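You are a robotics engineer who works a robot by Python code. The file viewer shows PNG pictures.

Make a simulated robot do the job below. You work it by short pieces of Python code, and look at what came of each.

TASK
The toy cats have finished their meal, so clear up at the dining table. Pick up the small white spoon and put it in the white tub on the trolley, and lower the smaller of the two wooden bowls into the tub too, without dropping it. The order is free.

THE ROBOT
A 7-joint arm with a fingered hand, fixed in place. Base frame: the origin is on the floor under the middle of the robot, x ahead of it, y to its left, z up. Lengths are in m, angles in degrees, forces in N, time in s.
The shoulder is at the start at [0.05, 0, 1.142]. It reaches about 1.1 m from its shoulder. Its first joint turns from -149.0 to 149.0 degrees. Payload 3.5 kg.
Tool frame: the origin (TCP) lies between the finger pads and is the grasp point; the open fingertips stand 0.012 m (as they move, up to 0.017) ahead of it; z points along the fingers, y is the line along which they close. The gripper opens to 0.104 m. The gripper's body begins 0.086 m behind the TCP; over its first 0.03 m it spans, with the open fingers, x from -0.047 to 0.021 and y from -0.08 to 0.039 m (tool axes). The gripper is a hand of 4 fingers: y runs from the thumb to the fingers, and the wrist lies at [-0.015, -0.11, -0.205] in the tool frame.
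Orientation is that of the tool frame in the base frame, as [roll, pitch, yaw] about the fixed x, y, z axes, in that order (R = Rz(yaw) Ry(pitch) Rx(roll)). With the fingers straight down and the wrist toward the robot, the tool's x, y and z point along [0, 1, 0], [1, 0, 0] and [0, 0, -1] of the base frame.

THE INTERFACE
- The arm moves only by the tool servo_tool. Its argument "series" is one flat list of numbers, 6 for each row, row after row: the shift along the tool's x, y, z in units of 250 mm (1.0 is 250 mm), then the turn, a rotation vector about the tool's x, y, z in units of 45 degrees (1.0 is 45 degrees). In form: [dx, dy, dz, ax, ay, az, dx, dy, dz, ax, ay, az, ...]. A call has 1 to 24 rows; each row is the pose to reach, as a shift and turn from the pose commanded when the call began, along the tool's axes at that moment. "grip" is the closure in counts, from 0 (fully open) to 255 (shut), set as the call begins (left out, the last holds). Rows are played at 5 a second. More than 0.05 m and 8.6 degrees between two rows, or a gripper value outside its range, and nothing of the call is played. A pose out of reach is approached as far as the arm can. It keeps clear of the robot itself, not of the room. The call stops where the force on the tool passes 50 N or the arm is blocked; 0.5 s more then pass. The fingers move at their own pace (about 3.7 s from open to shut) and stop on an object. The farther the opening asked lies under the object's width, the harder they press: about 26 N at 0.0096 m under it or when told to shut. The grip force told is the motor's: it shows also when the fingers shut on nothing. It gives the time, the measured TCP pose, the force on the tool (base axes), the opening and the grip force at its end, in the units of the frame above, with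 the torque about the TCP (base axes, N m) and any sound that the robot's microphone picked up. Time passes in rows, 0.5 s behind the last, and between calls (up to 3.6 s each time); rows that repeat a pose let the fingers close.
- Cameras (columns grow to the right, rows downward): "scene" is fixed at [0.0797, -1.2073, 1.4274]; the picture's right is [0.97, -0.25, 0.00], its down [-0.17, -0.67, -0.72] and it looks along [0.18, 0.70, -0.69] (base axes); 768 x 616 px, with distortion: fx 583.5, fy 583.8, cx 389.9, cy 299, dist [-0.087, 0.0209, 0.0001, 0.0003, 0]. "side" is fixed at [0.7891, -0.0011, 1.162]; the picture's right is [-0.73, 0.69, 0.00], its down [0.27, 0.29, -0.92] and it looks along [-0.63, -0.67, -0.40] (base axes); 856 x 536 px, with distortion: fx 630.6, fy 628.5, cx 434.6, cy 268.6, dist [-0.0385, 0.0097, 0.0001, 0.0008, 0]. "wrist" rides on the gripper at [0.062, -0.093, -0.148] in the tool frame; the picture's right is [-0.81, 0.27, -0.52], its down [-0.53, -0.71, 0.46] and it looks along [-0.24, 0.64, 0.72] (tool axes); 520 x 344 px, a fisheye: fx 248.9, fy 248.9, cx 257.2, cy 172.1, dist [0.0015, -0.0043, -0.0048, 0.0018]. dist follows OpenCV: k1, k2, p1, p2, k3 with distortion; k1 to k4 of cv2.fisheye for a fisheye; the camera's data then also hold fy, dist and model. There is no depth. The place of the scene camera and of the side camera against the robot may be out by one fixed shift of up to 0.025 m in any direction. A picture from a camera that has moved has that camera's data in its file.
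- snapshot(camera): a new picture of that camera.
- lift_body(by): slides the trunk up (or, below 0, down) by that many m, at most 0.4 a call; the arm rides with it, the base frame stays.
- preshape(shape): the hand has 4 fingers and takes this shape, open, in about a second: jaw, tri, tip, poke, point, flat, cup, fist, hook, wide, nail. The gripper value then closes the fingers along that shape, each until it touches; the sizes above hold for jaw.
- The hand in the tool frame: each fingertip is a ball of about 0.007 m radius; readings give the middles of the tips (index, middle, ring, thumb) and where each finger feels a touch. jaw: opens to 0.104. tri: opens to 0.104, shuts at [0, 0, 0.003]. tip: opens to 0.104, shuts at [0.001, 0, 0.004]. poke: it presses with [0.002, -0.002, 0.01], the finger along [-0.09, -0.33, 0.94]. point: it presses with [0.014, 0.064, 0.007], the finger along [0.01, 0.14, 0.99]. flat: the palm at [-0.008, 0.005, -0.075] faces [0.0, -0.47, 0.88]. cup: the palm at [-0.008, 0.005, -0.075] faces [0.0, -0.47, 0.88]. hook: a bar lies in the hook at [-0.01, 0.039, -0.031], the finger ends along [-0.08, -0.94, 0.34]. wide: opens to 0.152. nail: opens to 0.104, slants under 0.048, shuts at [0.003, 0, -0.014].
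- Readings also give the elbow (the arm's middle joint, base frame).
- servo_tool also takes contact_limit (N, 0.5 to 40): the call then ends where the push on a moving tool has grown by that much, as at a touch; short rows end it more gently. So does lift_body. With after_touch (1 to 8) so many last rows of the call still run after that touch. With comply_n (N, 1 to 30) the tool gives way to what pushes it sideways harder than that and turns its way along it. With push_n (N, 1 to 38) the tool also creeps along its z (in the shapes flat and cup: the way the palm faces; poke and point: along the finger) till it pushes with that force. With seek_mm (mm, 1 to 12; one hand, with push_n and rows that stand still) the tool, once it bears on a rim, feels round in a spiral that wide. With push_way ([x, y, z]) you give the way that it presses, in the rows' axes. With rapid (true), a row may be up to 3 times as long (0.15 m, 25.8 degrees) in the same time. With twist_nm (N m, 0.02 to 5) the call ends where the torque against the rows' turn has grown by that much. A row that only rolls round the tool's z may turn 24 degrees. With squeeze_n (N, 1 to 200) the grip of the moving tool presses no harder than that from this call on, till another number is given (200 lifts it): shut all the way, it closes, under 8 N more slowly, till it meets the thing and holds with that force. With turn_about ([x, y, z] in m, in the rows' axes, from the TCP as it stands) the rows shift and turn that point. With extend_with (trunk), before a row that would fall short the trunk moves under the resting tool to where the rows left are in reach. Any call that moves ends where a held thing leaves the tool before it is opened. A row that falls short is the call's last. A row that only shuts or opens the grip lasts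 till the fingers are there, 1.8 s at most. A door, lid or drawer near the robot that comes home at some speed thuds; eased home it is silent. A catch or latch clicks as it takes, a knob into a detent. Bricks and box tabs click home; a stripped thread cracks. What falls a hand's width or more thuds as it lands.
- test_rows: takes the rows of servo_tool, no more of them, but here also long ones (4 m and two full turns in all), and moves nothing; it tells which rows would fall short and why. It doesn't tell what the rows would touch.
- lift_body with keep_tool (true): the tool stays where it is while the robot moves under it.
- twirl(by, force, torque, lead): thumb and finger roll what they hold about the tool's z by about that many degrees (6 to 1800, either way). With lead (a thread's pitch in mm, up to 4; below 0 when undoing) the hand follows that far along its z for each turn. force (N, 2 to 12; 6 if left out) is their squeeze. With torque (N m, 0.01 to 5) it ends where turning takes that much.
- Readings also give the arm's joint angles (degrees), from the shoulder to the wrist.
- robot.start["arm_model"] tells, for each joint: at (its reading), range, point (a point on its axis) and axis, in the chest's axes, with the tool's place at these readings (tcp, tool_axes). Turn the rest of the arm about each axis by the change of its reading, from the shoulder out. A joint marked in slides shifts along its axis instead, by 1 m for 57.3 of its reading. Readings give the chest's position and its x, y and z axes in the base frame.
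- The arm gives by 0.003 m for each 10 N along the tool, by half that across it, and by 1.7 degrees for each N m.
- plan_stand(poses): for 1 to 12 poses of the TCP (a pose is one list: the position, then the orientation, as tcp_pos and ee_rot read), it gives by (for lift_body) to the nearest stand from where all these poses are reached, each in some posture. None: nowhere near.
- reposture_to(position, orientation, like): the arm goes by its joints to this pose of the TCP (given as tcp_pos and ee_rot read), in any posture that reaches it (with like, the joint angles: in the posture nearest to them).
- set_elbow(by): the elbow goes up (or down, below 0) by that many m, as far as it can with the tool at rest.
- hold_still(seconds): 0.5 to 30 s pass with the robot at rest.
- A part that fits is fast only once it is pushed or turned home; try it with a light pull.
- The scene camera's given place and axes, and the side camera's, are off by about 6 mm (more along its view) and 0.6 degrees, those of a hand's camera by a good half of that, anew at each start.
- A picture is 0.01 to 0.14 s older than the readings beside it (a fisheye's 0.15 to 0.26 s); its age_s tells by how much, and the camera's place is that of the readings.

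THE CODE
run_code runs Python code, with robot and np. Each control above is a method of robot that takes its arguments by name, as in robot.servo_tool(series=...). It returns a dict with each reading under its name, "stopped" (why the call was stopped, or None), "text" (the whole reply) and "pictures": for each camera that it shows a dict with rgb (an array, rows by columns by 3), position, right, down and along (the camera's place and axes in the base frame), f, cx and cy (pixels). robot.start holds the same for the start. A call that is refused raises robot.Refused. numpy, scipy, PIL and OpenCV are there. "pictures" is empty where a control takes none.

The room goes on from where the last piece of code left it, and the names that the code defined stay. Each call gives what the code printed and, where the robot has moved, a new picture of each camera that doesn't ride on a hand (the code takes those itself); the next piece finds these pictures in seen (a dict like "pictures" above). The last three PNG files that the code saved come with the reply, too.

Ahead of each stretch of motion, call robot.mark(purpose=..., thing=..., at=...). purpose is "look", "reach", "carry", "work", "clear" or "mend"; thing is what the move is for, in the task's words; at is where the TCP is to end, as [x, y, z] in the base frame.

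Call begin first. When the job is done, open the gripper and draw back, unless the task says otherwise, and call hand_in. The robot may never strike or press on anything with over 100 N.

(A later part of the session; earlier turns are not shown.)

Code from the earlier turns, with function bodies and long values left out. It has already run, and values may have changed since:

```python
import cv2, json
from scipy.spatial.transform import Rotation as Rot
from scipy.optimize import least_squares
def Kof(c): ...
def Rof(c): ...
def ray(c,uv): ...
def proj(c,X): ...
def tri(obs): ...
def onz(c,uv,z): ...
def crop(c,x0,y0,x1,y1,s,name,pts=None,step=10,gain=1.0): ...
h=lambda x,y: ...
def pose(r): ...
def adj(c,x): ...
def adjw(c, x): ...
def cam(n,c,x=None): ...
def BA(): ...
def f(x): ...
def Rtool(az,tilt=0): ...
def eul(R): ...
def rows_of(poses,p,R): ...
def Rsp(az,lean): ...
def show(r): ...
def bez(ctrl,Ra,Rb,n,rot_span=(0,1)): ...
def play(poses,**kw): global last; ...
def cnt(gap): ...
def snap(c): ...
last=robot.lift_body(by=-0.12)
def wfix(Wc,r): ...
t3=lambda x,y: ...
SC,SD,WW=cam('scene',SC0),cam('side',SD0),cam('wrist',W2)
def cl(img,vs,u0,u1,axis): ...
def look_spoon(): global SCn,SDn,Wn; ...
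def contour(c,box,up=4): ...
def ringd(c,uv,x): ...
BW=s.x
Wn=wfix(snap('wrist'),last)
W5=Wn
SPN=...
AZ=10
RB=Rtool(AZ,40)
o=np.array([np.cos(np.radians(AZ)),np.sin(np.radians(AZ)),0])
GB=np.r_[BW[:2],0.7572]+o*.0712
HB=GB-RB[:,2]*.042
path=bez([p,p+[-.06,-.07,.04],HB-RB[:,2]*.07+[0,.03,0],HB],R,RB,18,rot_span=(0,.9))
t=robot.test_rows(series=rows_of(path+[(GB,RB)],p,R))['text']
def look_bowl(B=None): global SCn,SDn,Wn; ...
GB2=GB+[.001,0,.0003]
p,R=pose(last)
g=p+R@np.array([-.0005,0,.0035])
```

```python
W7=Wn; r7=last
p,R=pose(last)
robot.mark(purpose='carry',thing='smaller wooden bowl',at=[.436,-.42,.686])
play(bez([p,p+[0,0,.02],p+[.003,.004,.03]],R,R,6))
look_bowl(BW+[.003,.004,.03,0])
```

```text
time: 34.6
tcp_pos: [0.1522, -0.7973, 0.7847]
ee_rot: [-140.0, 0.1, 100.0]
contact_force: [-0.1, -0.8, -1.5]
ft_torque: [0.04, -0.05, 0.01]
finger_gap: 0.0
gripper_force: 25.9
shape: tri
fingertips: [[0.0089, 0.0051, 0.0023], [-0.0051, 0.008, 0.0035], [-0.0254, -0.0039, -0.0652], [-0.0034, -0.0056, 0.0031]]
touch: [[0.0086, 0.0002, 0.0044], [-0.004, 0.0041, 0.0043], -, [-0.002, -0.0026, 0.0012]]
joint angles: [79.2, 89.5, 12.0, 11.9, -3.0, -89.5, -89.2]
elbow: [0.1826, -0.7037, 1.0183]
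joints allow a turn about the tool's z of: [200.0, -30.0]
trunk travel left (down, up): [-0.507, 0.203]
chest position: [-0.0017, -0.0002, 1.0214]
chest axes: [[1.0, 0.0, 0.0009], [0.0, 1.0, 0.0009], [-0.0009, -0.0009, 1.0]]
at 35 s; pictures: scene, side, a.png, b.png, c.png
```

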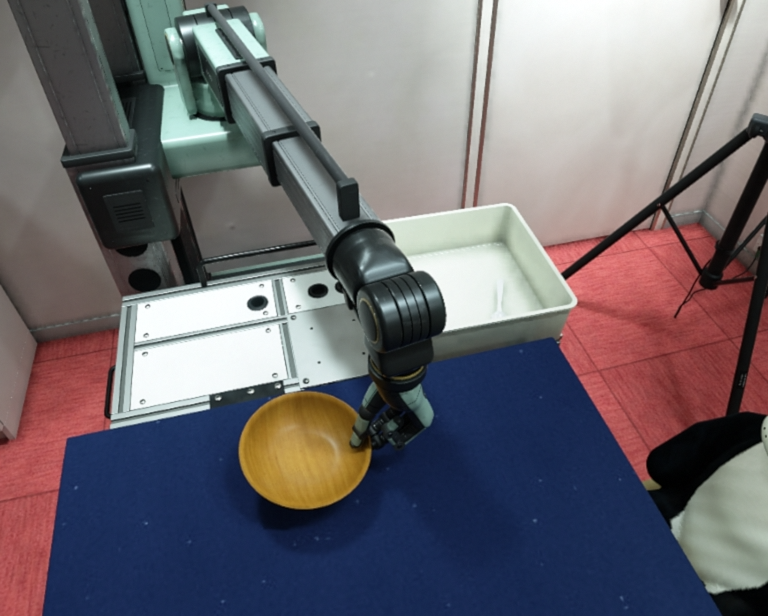

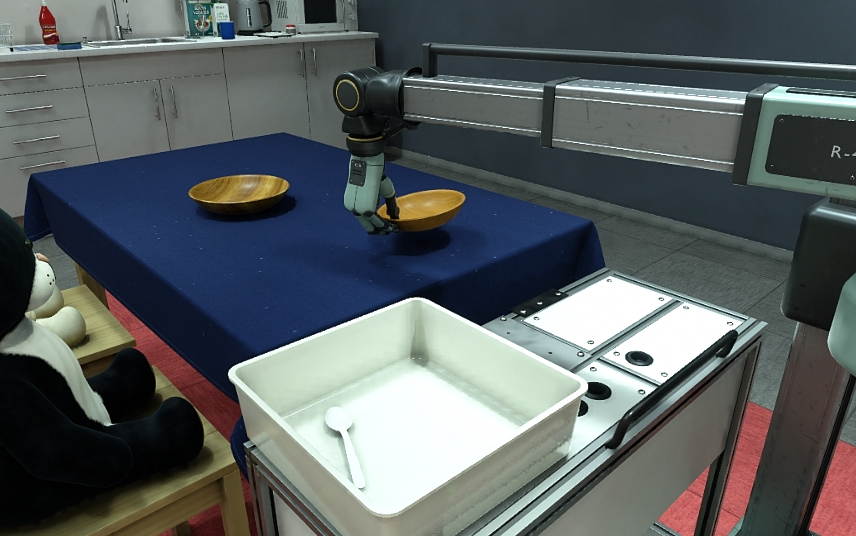

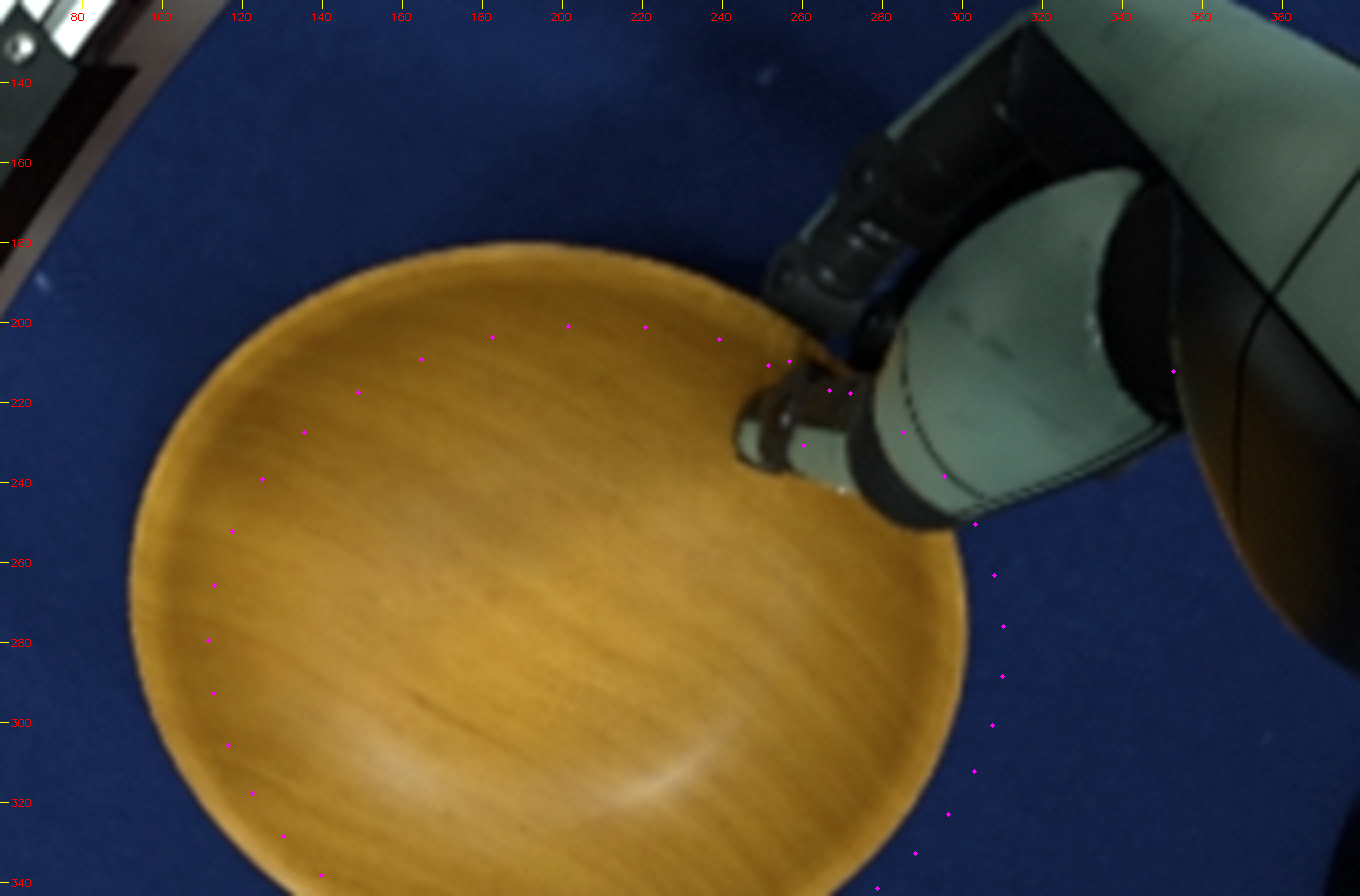

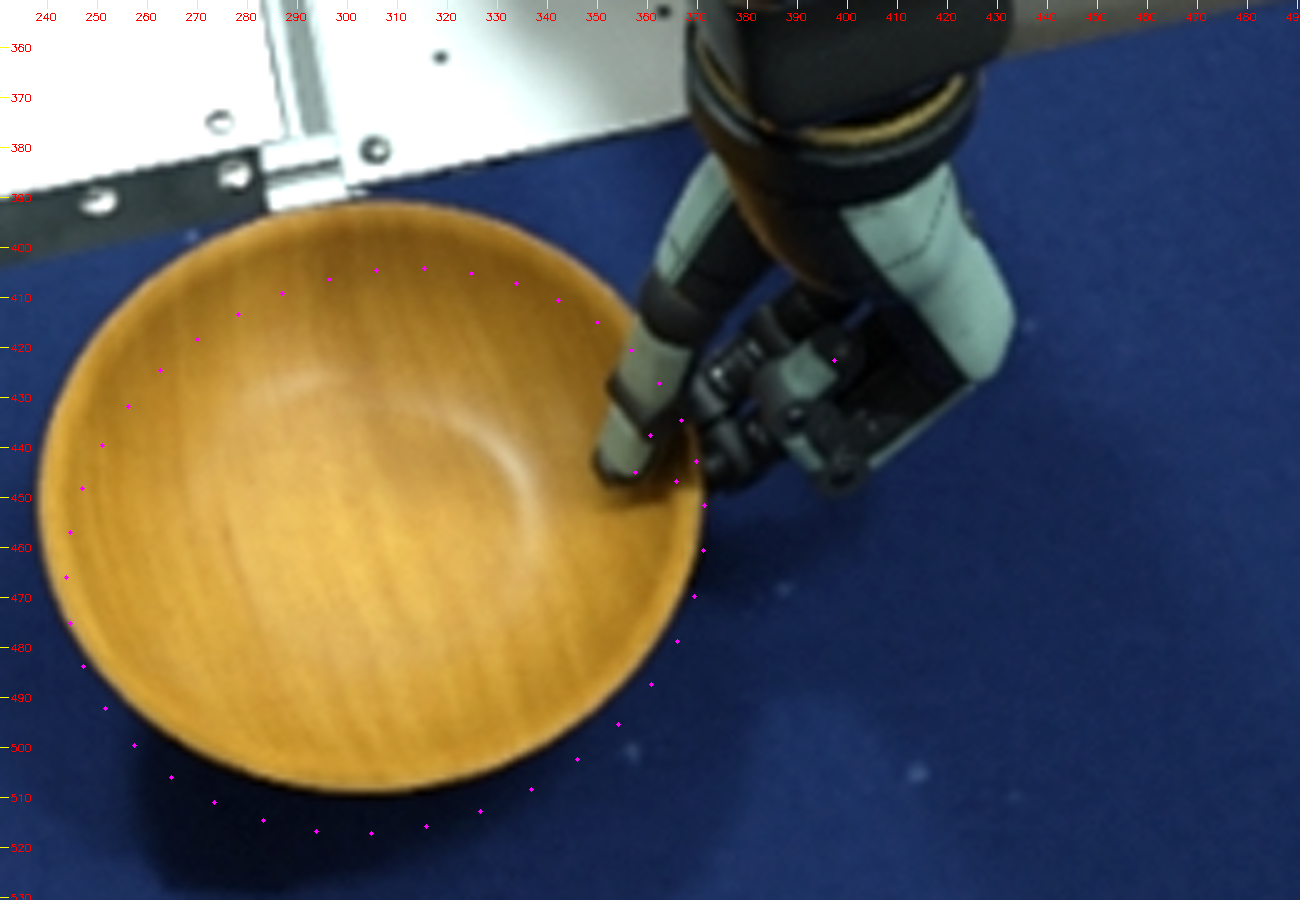

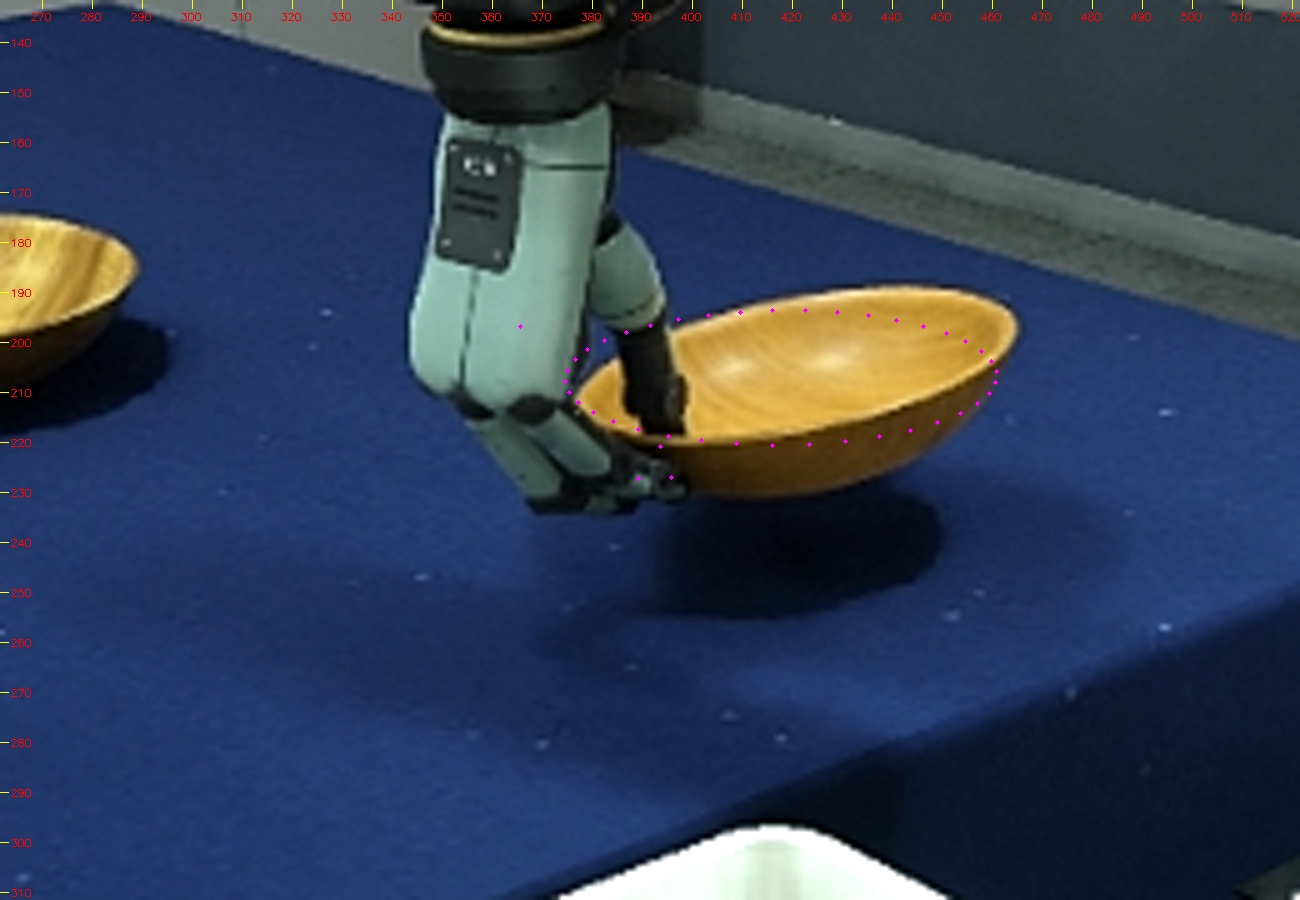

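```python
W8,SC8,SD8,r8=Wn,SCn,SDn,last
look_bowl(BW+[.003,.004,.03,0])
print(robot.snapshot(camera='wrist')['text'])
def circ(x,n=1500,r=.0781):
    th=np.linspace(0,2*np.pi,n); return x[:3]+np.c_[r*np.cos(th),r*np.sin(th),0*th]@Rot.from_rotvec([x[3],x[4],0]).as_matrix().T
def ringd2(c,uv,x):
    C=circ(x)-c['position']; d=ray(c,uv); dist=np.sqrt(np.maximum((C**2).sum(1)[None]-(d@C.T)**2,0)).min(1)
    n=Rot.from_rotvec([x[3],x[4],0]).as_matrix()[:,2]; t=((x[:3]-c['position'])@n)/(d@n); X=c['position']+d*t[:,None]
    return dist*np.sign(np.linalg.norm(X-x[:3],axis=1)-.0781)-.0025
def fitbowl(Wc,SCc,SDc,x0,use=(0,1,2)):
    sets=[]
    for i,(raw,c) in enumerate(((Wc,cam('wrist',Wc)),(SCc,SC),(SDc,SD))):
        if i not in use: continue
        q=proj(c,circ(x0,60)); H,Wd=raw['rgb'].shape[:2]
        box=(max(int(q[:,0].min())-35,0),max(int(q[:,1].min())-35,0),min(int(q[:,0].max())+35,Wd),min(int(q[:,1].max())+35,H))
        k=contour(raw,box); hull=cv2.convexHull(k.astype(np.float32)).reshape(-1,2).astype(float); hull=hull[hull[:,1]<H-3]
        if i==2:
            a,b=hull[hull[:,0].argmin()],hull[hull[:,0].argmax()]; hull=hull[hull[:,1]<np.interp(hull[:,0],[a[0],b[0]],[a[1],b[1]])+.5]
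        sets.append((c,hull))
    s=least_squares(lambda x:np.concatenate([ringd2(c,uv,x-1) for c,uv in sets]),np.array(x0)+1,diff_step=3e-4,x_scale=[.01]*3+[.1]*2,loss='soft_l1',f_scale=.001)
    x=s.x-1; print('centre',x[:3].round(4),'tilt',np.degrees(x[3:]).round(1),'res',np.median(np.abs(s.fun)).round(5)); return x
xa=fitbowl(W8,SC8,SD8,np.array([.083,-.8,.805,0,.1]))
xb=fitbowl(Wn,SCn,SDn,xa)
p,R=pose(last)
for x in (xa,xb):
    Rb=Rot.from_rotvec([x[3],x[4],0]).as_matrix(); q=Rb.T@(p+R@[0,0,.003]-x[:3]); print('pinch r,z in bowl',np.hypot(*q[:2]).round(4),q[2].round(4))
```

```text
taken
centre [ 0.0831 -0.7966  0.8023] tilt [4.2 6.1] res 0.00079
centre [ 0.083  -0.7965  0.8022] tilt [4.3 6.1] res 0.00079
pinch r,z in bowl 0.069 -0.0125
pinch r,z in bowl 0.069 -0.0123
at 35 s; pictures: a.png, b.png, c.png
```

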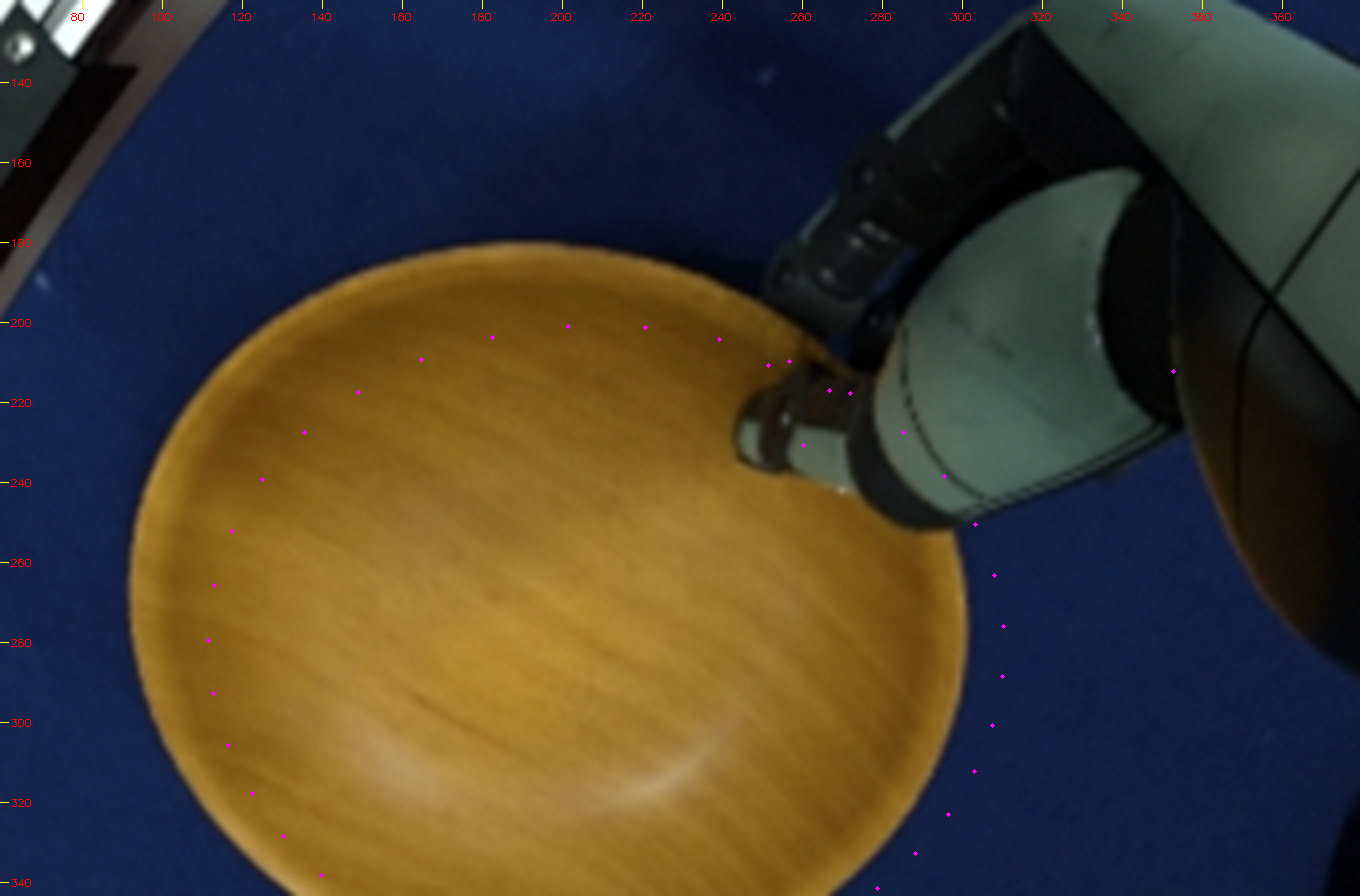

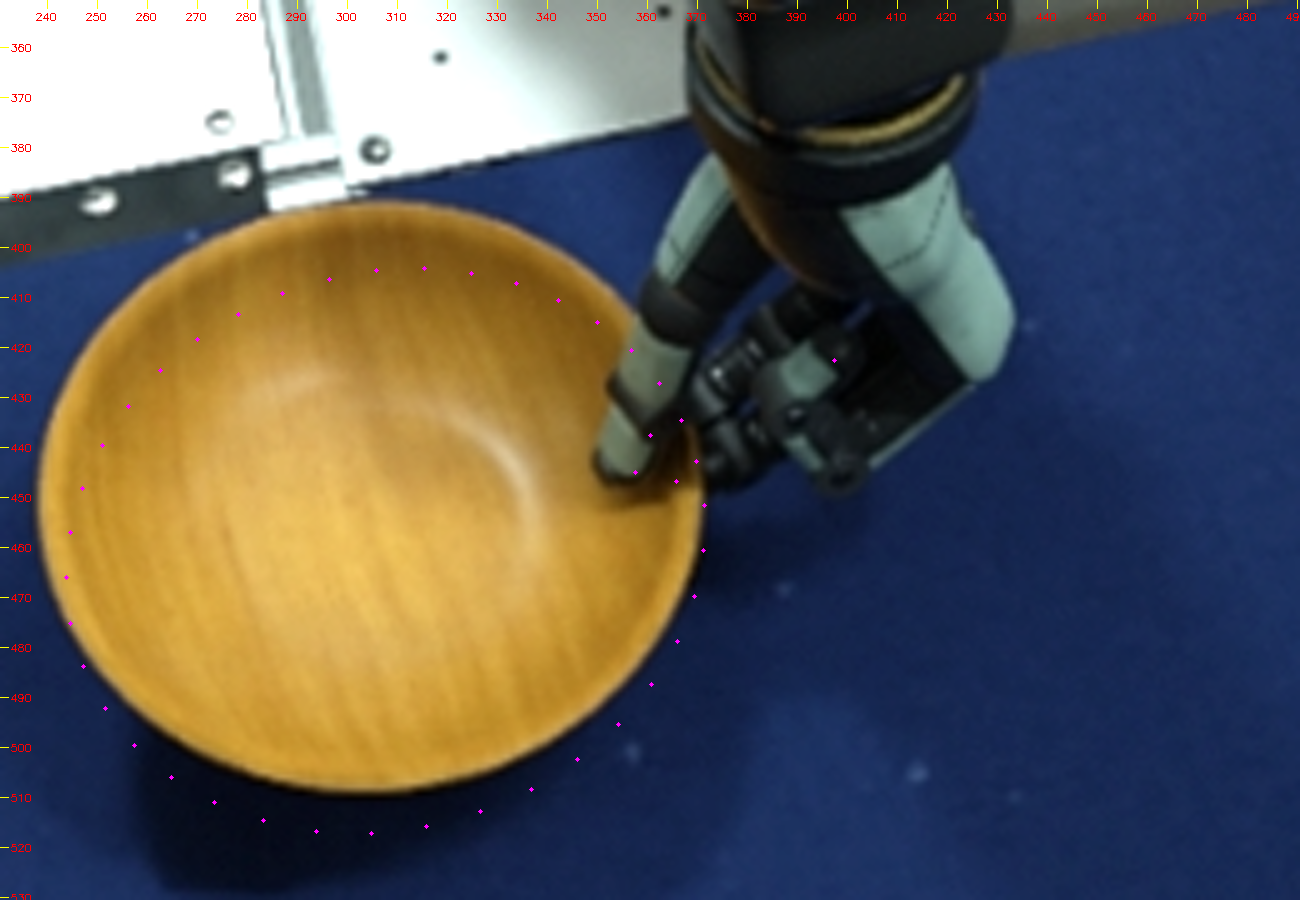

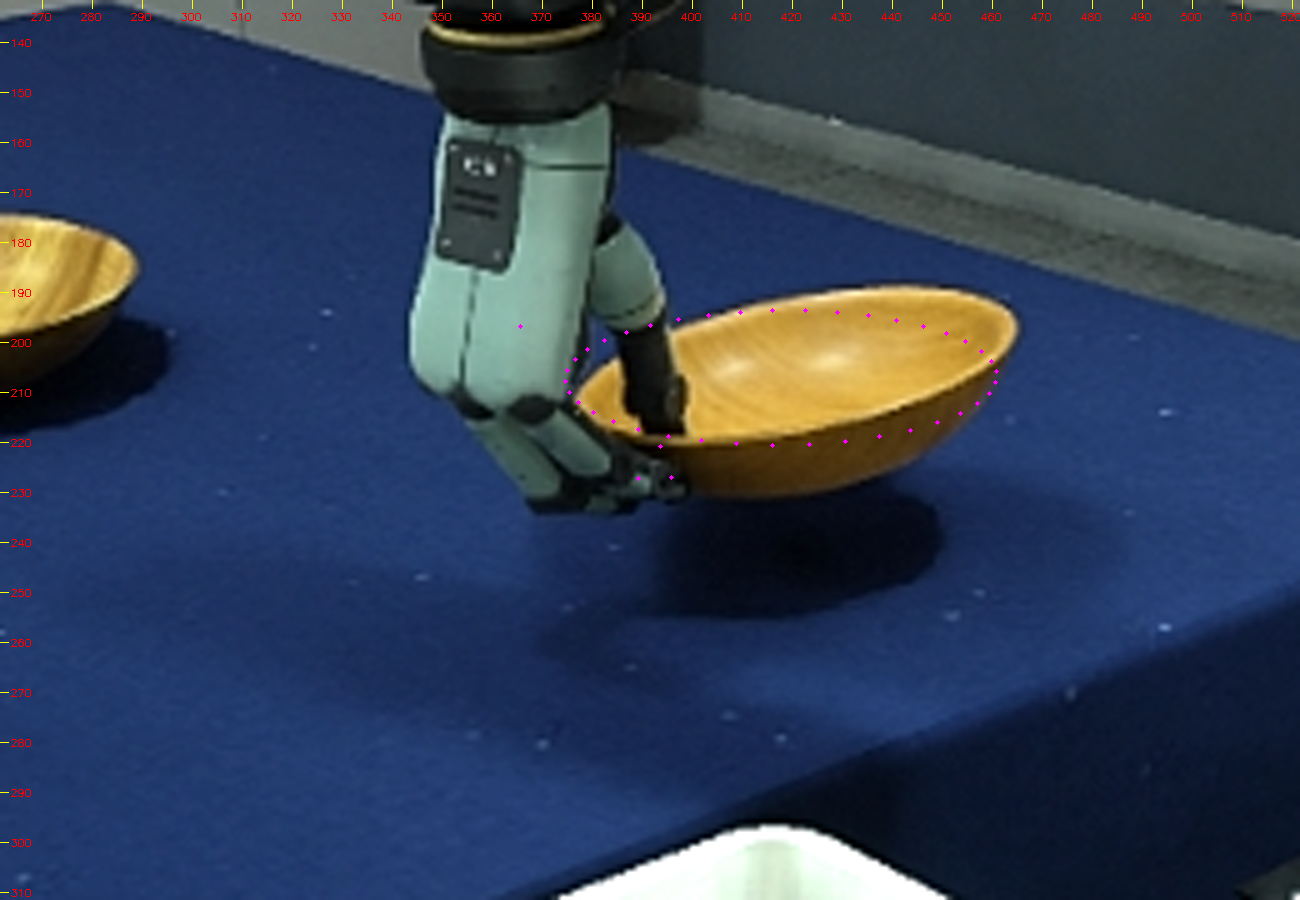

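```python
p,R=pose(last); Rb=Rot.from_rotvec([xb[3],xb[4],0]).as_matrix()
cT=R.T@(xb[:3]-p)   # bowl centre in the tool frame
RT=Rot.from_euler('z',35,degrees=True).as_matrix()@Rb.T@R
CT=np.array([.383,-.468,.803])
cp=bez([xb[:3],xb[:3]+[.03,.025,.05],CT+[-.03,-.04,.05],CT+[0,0,.03],CT],R,RT,22,rot_span=(.03,.9))
path=[(c-Q@cT,Q) for c,Q in cp]
print(np.array([np.r_[c,q] for (c,_),(q,_) in zip(cp,path)]).round(3))
end=path[-1][0]+[0,0,.6955-CT[2]]
t=robot.test_rows(series=rows_of(path+[(end,RT)],p,R))['text'];print(t,end)
assert 'every row' in t
robot.mark(purpose='carry',thing='smaller wooden bowl',at=[float(v) for v in end])
play(path)
p,R=pose(last); c=p+R@cT
look_bowl(np.r_[c,.0781])
xc=fitbowl(Wn,SCn,SDn,np.r_[c,0,0])
```

```text
[[ 0.084 -0.795  0.804  0.153 -0.796  0.786]
 [ 0.088 -0.792  0.808  0.157 -0.793  0.791]
 [ 0.096 -0.785  0.814  0.165 -0.785  0.797]
 [ 0.106 -0.774  0.819  0.175 -0.772  0.802]
 [ 0.119 -0.76   0.824  0.189 -0.757  0.808]
 [ 0.135 -0.744  0.829  0.204 -0.737  0.813]
 [ 0.153 -0.724  0.833  0.222 -0.716  0.817]
 [ 0.173 -0.703  0.836  0.242 -0.691  0.821]
 [ 0.194 -0.68   0.839  0.262 -0.666  0.824]
 [ 0.216 -0.657  0.841  0.283 -0.638  0.827]
 [ 0.238 -0.632  0.842  0.305 -0.611  0.829]
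 [ 0.26  -0.608  0.842  0.326 -0.583  0.83 ]
 [ 0.282 -0.584  0.842  0.346 -0.556  0.83 ]
 [ 0.302 -0.561  0.84   0.366 -0.53   0.829]
 [ 0.322 -0.539  0.838  0.384 -0.505  0.828]
 [ 0.339 -0.519  0.836  0.4   -0.483  0.825]
 [ 0.354 -0.502  0.832  0.414 -0.464  0.822]
 [ 0.367 -0.487  0.827  0.426 -0.448  0.817]
 [ 0.376 -0.476  0.82   0.435 -0.437  0.81 ]
 [ 0.382 -0.47   0.812  0.44  -0.431  0.802]
 [ 0.383 -0.468  0.805  0.442 -0.429  0.795]
 [ 0.383 -0.468  0.803  0.442 -0.429  0.793]]
every row is in reach
fingertips at the last pose, as now bent (base frame): [[0.437, -0.421, 0.681], [0.449, -0.429, 0.679], [0.48, -0.418, 0.745], [0.439, -0.435, 0.688]] [ 0.44190307 -0.42895688  0.6856377 ]
time: 39.9
tcp_pos: [0.4433, -0.4283, 0.7949]
ee_rot: [-145.3, 5.3, 135.0]
contact_force: [0.0, -0.1, -1.0]
ft_torque: [0.08, 0.05, -0.01]
finger_gap: 0.0
gripper_force: 25.7
shape: tri
fingertips: [[0.0048, -0.0104, -0.0034], [-0.0087, 0.0121, 0.0065], [-0.0254, -0.0039, -0.0652], [-0.0168, 0.0146, -0.0085]]
touch: [-, [-0.0114, 0.014, -0.0001], -, [-0.014, 0.0166, -0.0052]]
joint angles: [44.8, 90.6, 5.0, 5.0, 2.3, -85.3, -90.0]
elbow: [0.384, -0.3323, 1.0253]
joints allow a turn about the tool's z of: [210.0, -60.0]
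trunk travel left (down, up): [-0.507, 0.203]
chest position: [-0.0009, -0.0002, 1.0208]
chest axes: [[1.0, 0.0, 0.0005], [0.0, 1.0, 0.0002], [-0.0005, -0.0002, 1.0]]
centre [ 0.4129 -0.4218  0.8491] tilt [-28.7  21.5] res 0.00817
at 40 s; pictures: scene, side, a.png, b.png, c.png
```

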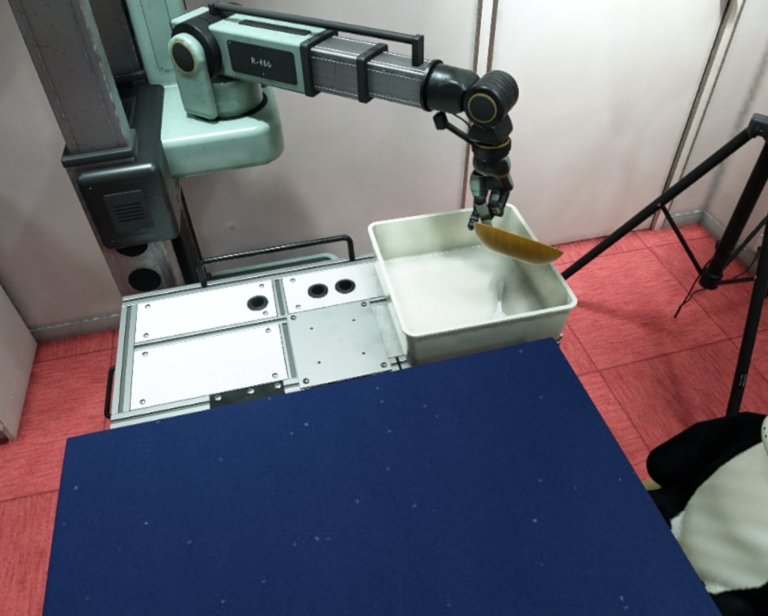

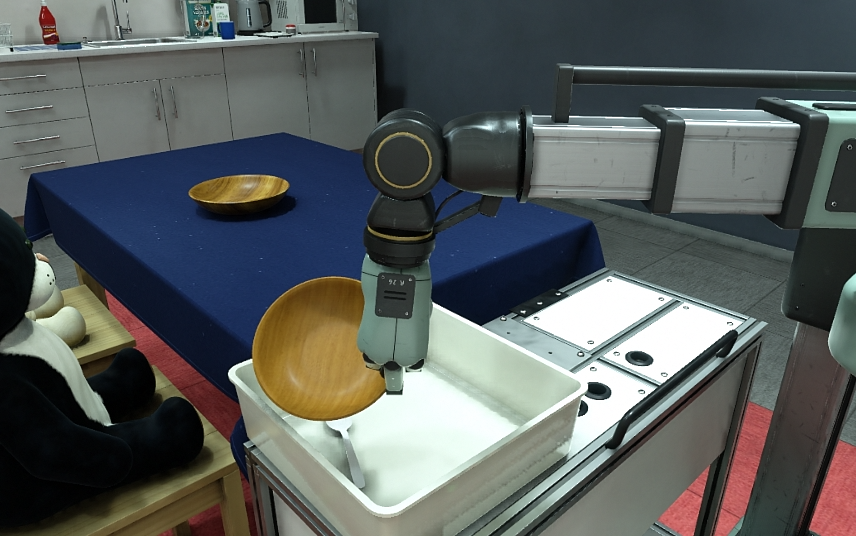

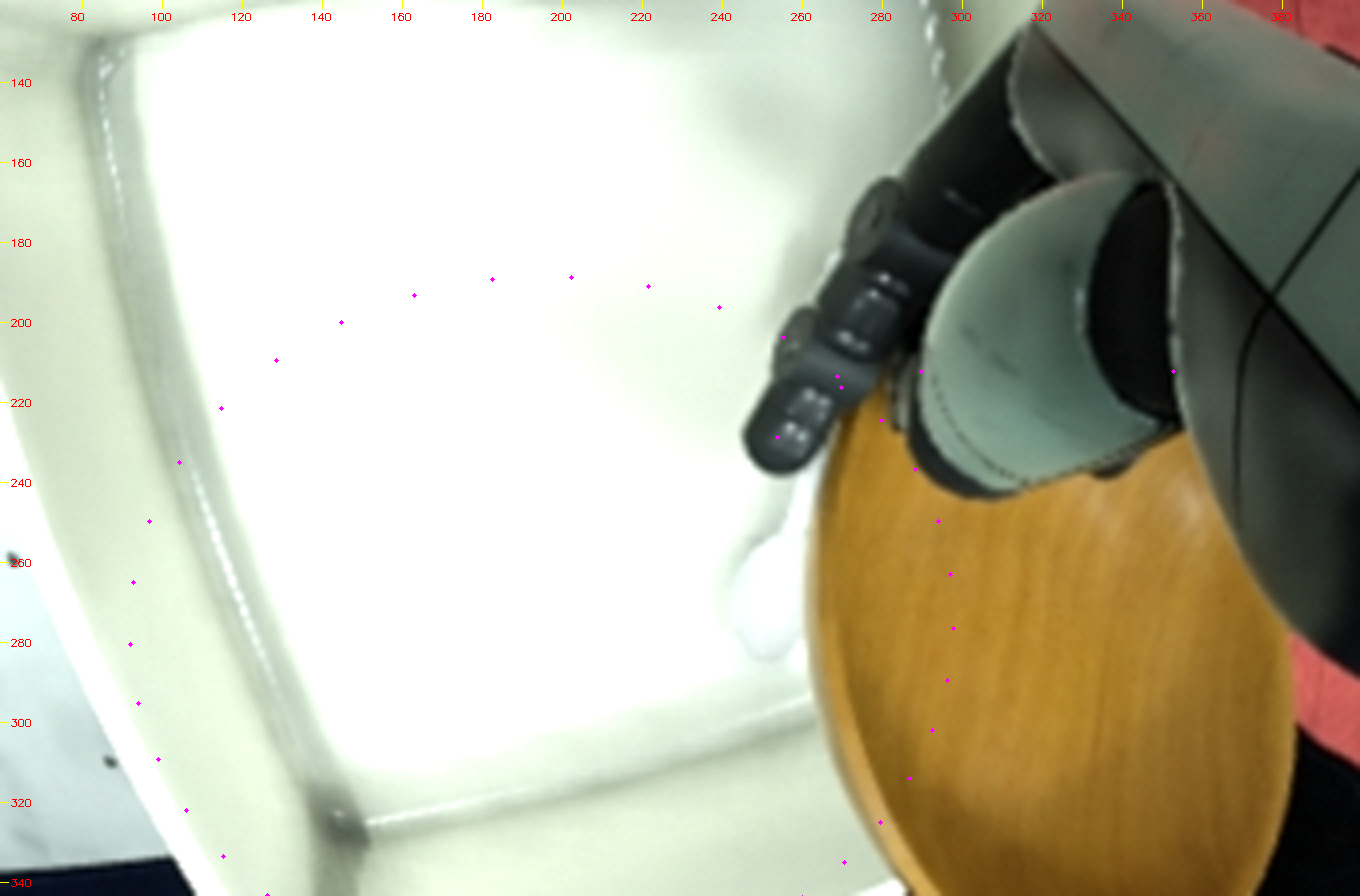

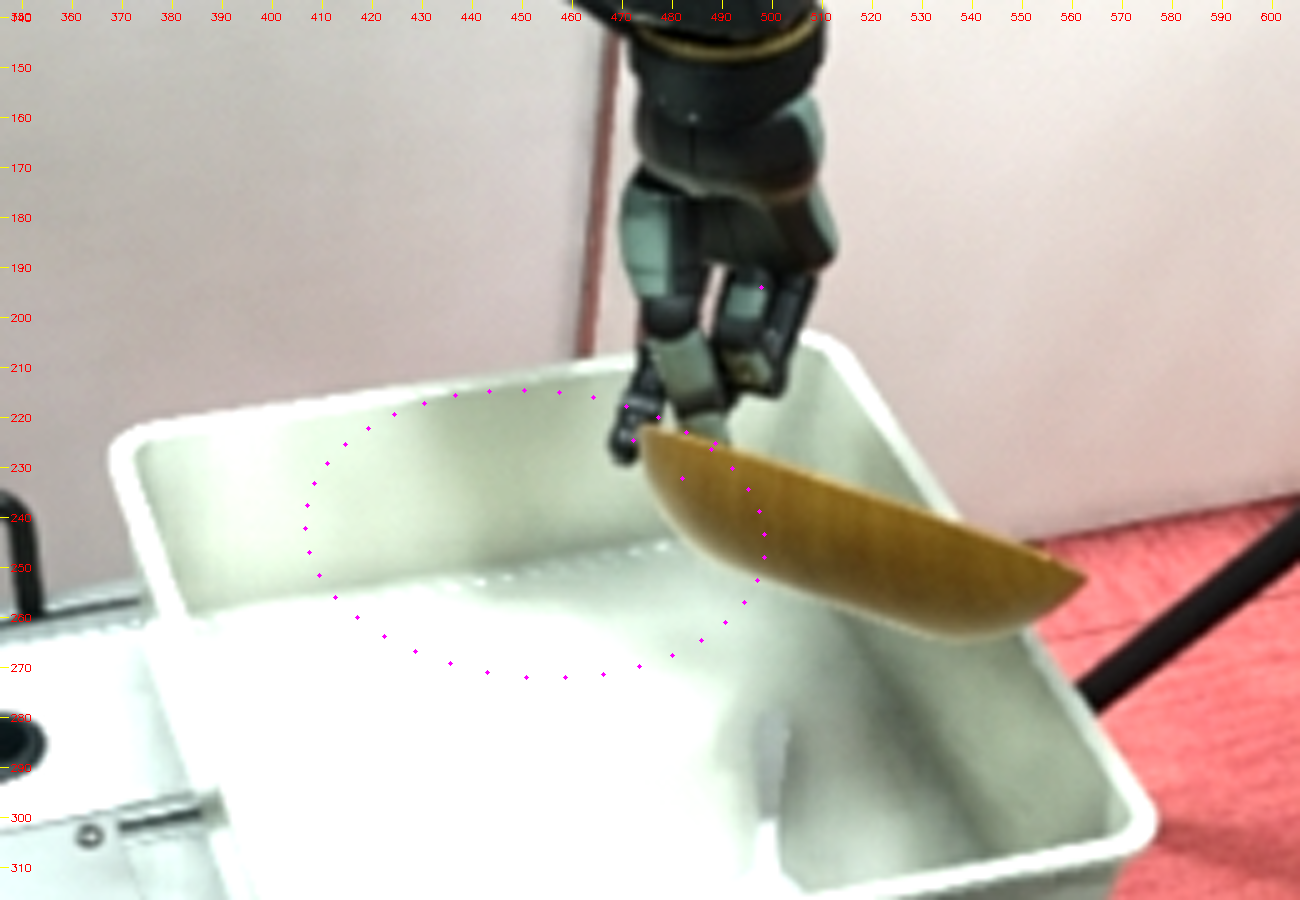

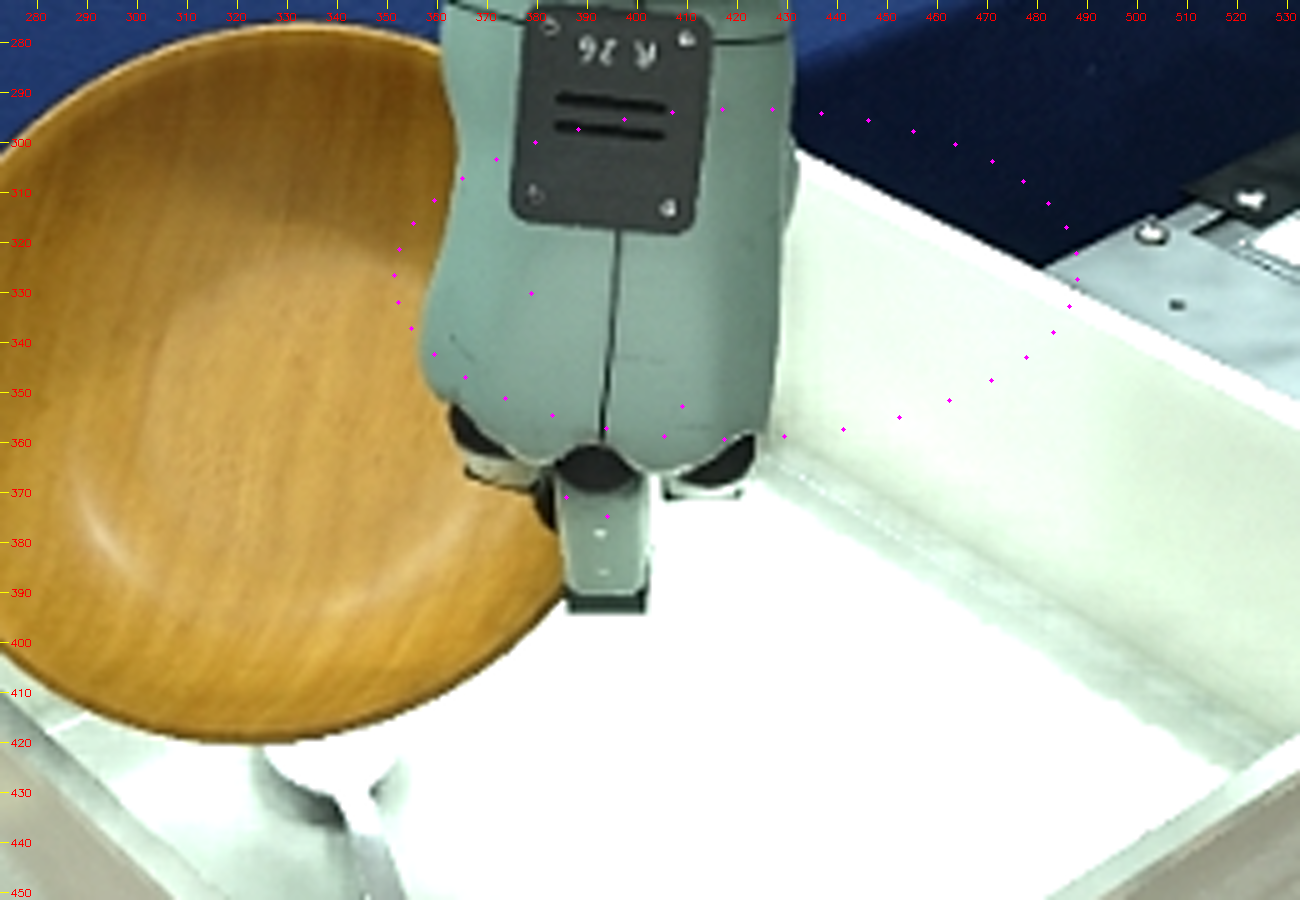

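```python
W9,SC9,SD9,r9=Wn,SCn,SDn,last
def hullpts(raw,box):
    k=contour(raw,box); hl=cv2.convexHull(k.astype(np.float32)).reshape(-1,2).astype(float); return hl[hl[:,1]<raw['rgb'].shape[0]-3]
def fit2(SDc,SCc,x0):
    hs=hullpts(SDc,(240,265,400,430)); hc=hullpts(SCc,(460,210,575,275))
    a,b=hc[hc[:,0].argmin()],hc[hc[:,0].argmax()]; print(a,b,hs.min(0),hs.max(0))
    edge=np.array([[475.5,223.],[500,230],[520,237],[540,244],[561.5,252]])
    def res(x):
        x=x-1; C=circ(x)-SC['position']; d=ray(SC,edge); e=np.sqrt(np.maximum((C**2).sum(1)[None]-(d@C.T)**2,0)).min(1)
        return np.r_[ringd2(SD,hs,x),e*2]
    s=least_squares(res,np.array(x0)+1,diff_step=3e-4,x_scale=[.01]*3+[.1]*2,loss='soft_l1',f_scale=.001)
    x=s.x-1; print(x[:3].round(4),np.degrees(x[3:]).round(1),np.median(np.abs(s.fun)),s.fun[-5:].round(4)); return x
c0=tri([(SC,np.array([518.,237])),(SD,np.array([326.,347]))]);print(c0)
xd=fit2(SD9,SC9,np.r_[c0[0],-.6,.3]); xe=fit2(seen['side'],seen['scene'],xd)
p,R=pose(last); Rb=Rot.from_rotvec([xd[3],xd[4],0]).as_matrix(); print('normal',Rb[:,2],'in tool',R.T@Rb[:,2],'centre in tool',R.T@(xd[:3]-p))
for t in last['fingertips']+[[-0.0114, 0.014, -0.0001],[-0.014, 0.0166, -0.0052]]:
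    q=Rb.T@(p+R@t-xd[:3]); print(np.hypot(*q[:2]).round(4),q[2].round(4))
crop(W9,180,120,460,344,4,'a.png',proj(cam('wrist',W9),circ(xd,60)),step=20)
crop(SC9,440,170,580,280,8,'b.png',proj(SC,circ(xd,40)))
crop(SD9,230,250,450,440,5,'c.png',proj(SD,circ(xd,60)));
```

```text
(array([ 0.49638178, -0.49004474,  0.80897646]), [array([0.7, 0.1]), array([ 1.2, -0.2])])
[471.875 234.625] [574.375 209.625] [250.875 275.625] [386.625 421.375]
[ 0.4975 -0.4889  0.8119] [-28.2  29.1] 0.00026942151254579784 [0.0096 0.0003 0.0011 0.0005 0.0046]
[472.125 231.375] [574.375 209.625] [250.875 275.625] [386.625 421.625]
[ 0.4975 -0.4896  0.8118] [-27.7  29.4] 0.0002446265309131413 [0.0103 0.0001 0.0013 0.0015 0.0025]
normal [0.46654609 0.4522405  0.7601403 ] in tool [-0.08028694  0.10378041 -0.99135444] centre in tool [-0.08243434 -0.00910812 -0.0051882 ]
0.0868 -0.0089
0.0761 -0.0153
0.0617 0.0555
0.0699 0.0005
0.0744 -0.0083
0.073 -0.0028
at 40 s; pictures: a.png, b.png, c.png
```

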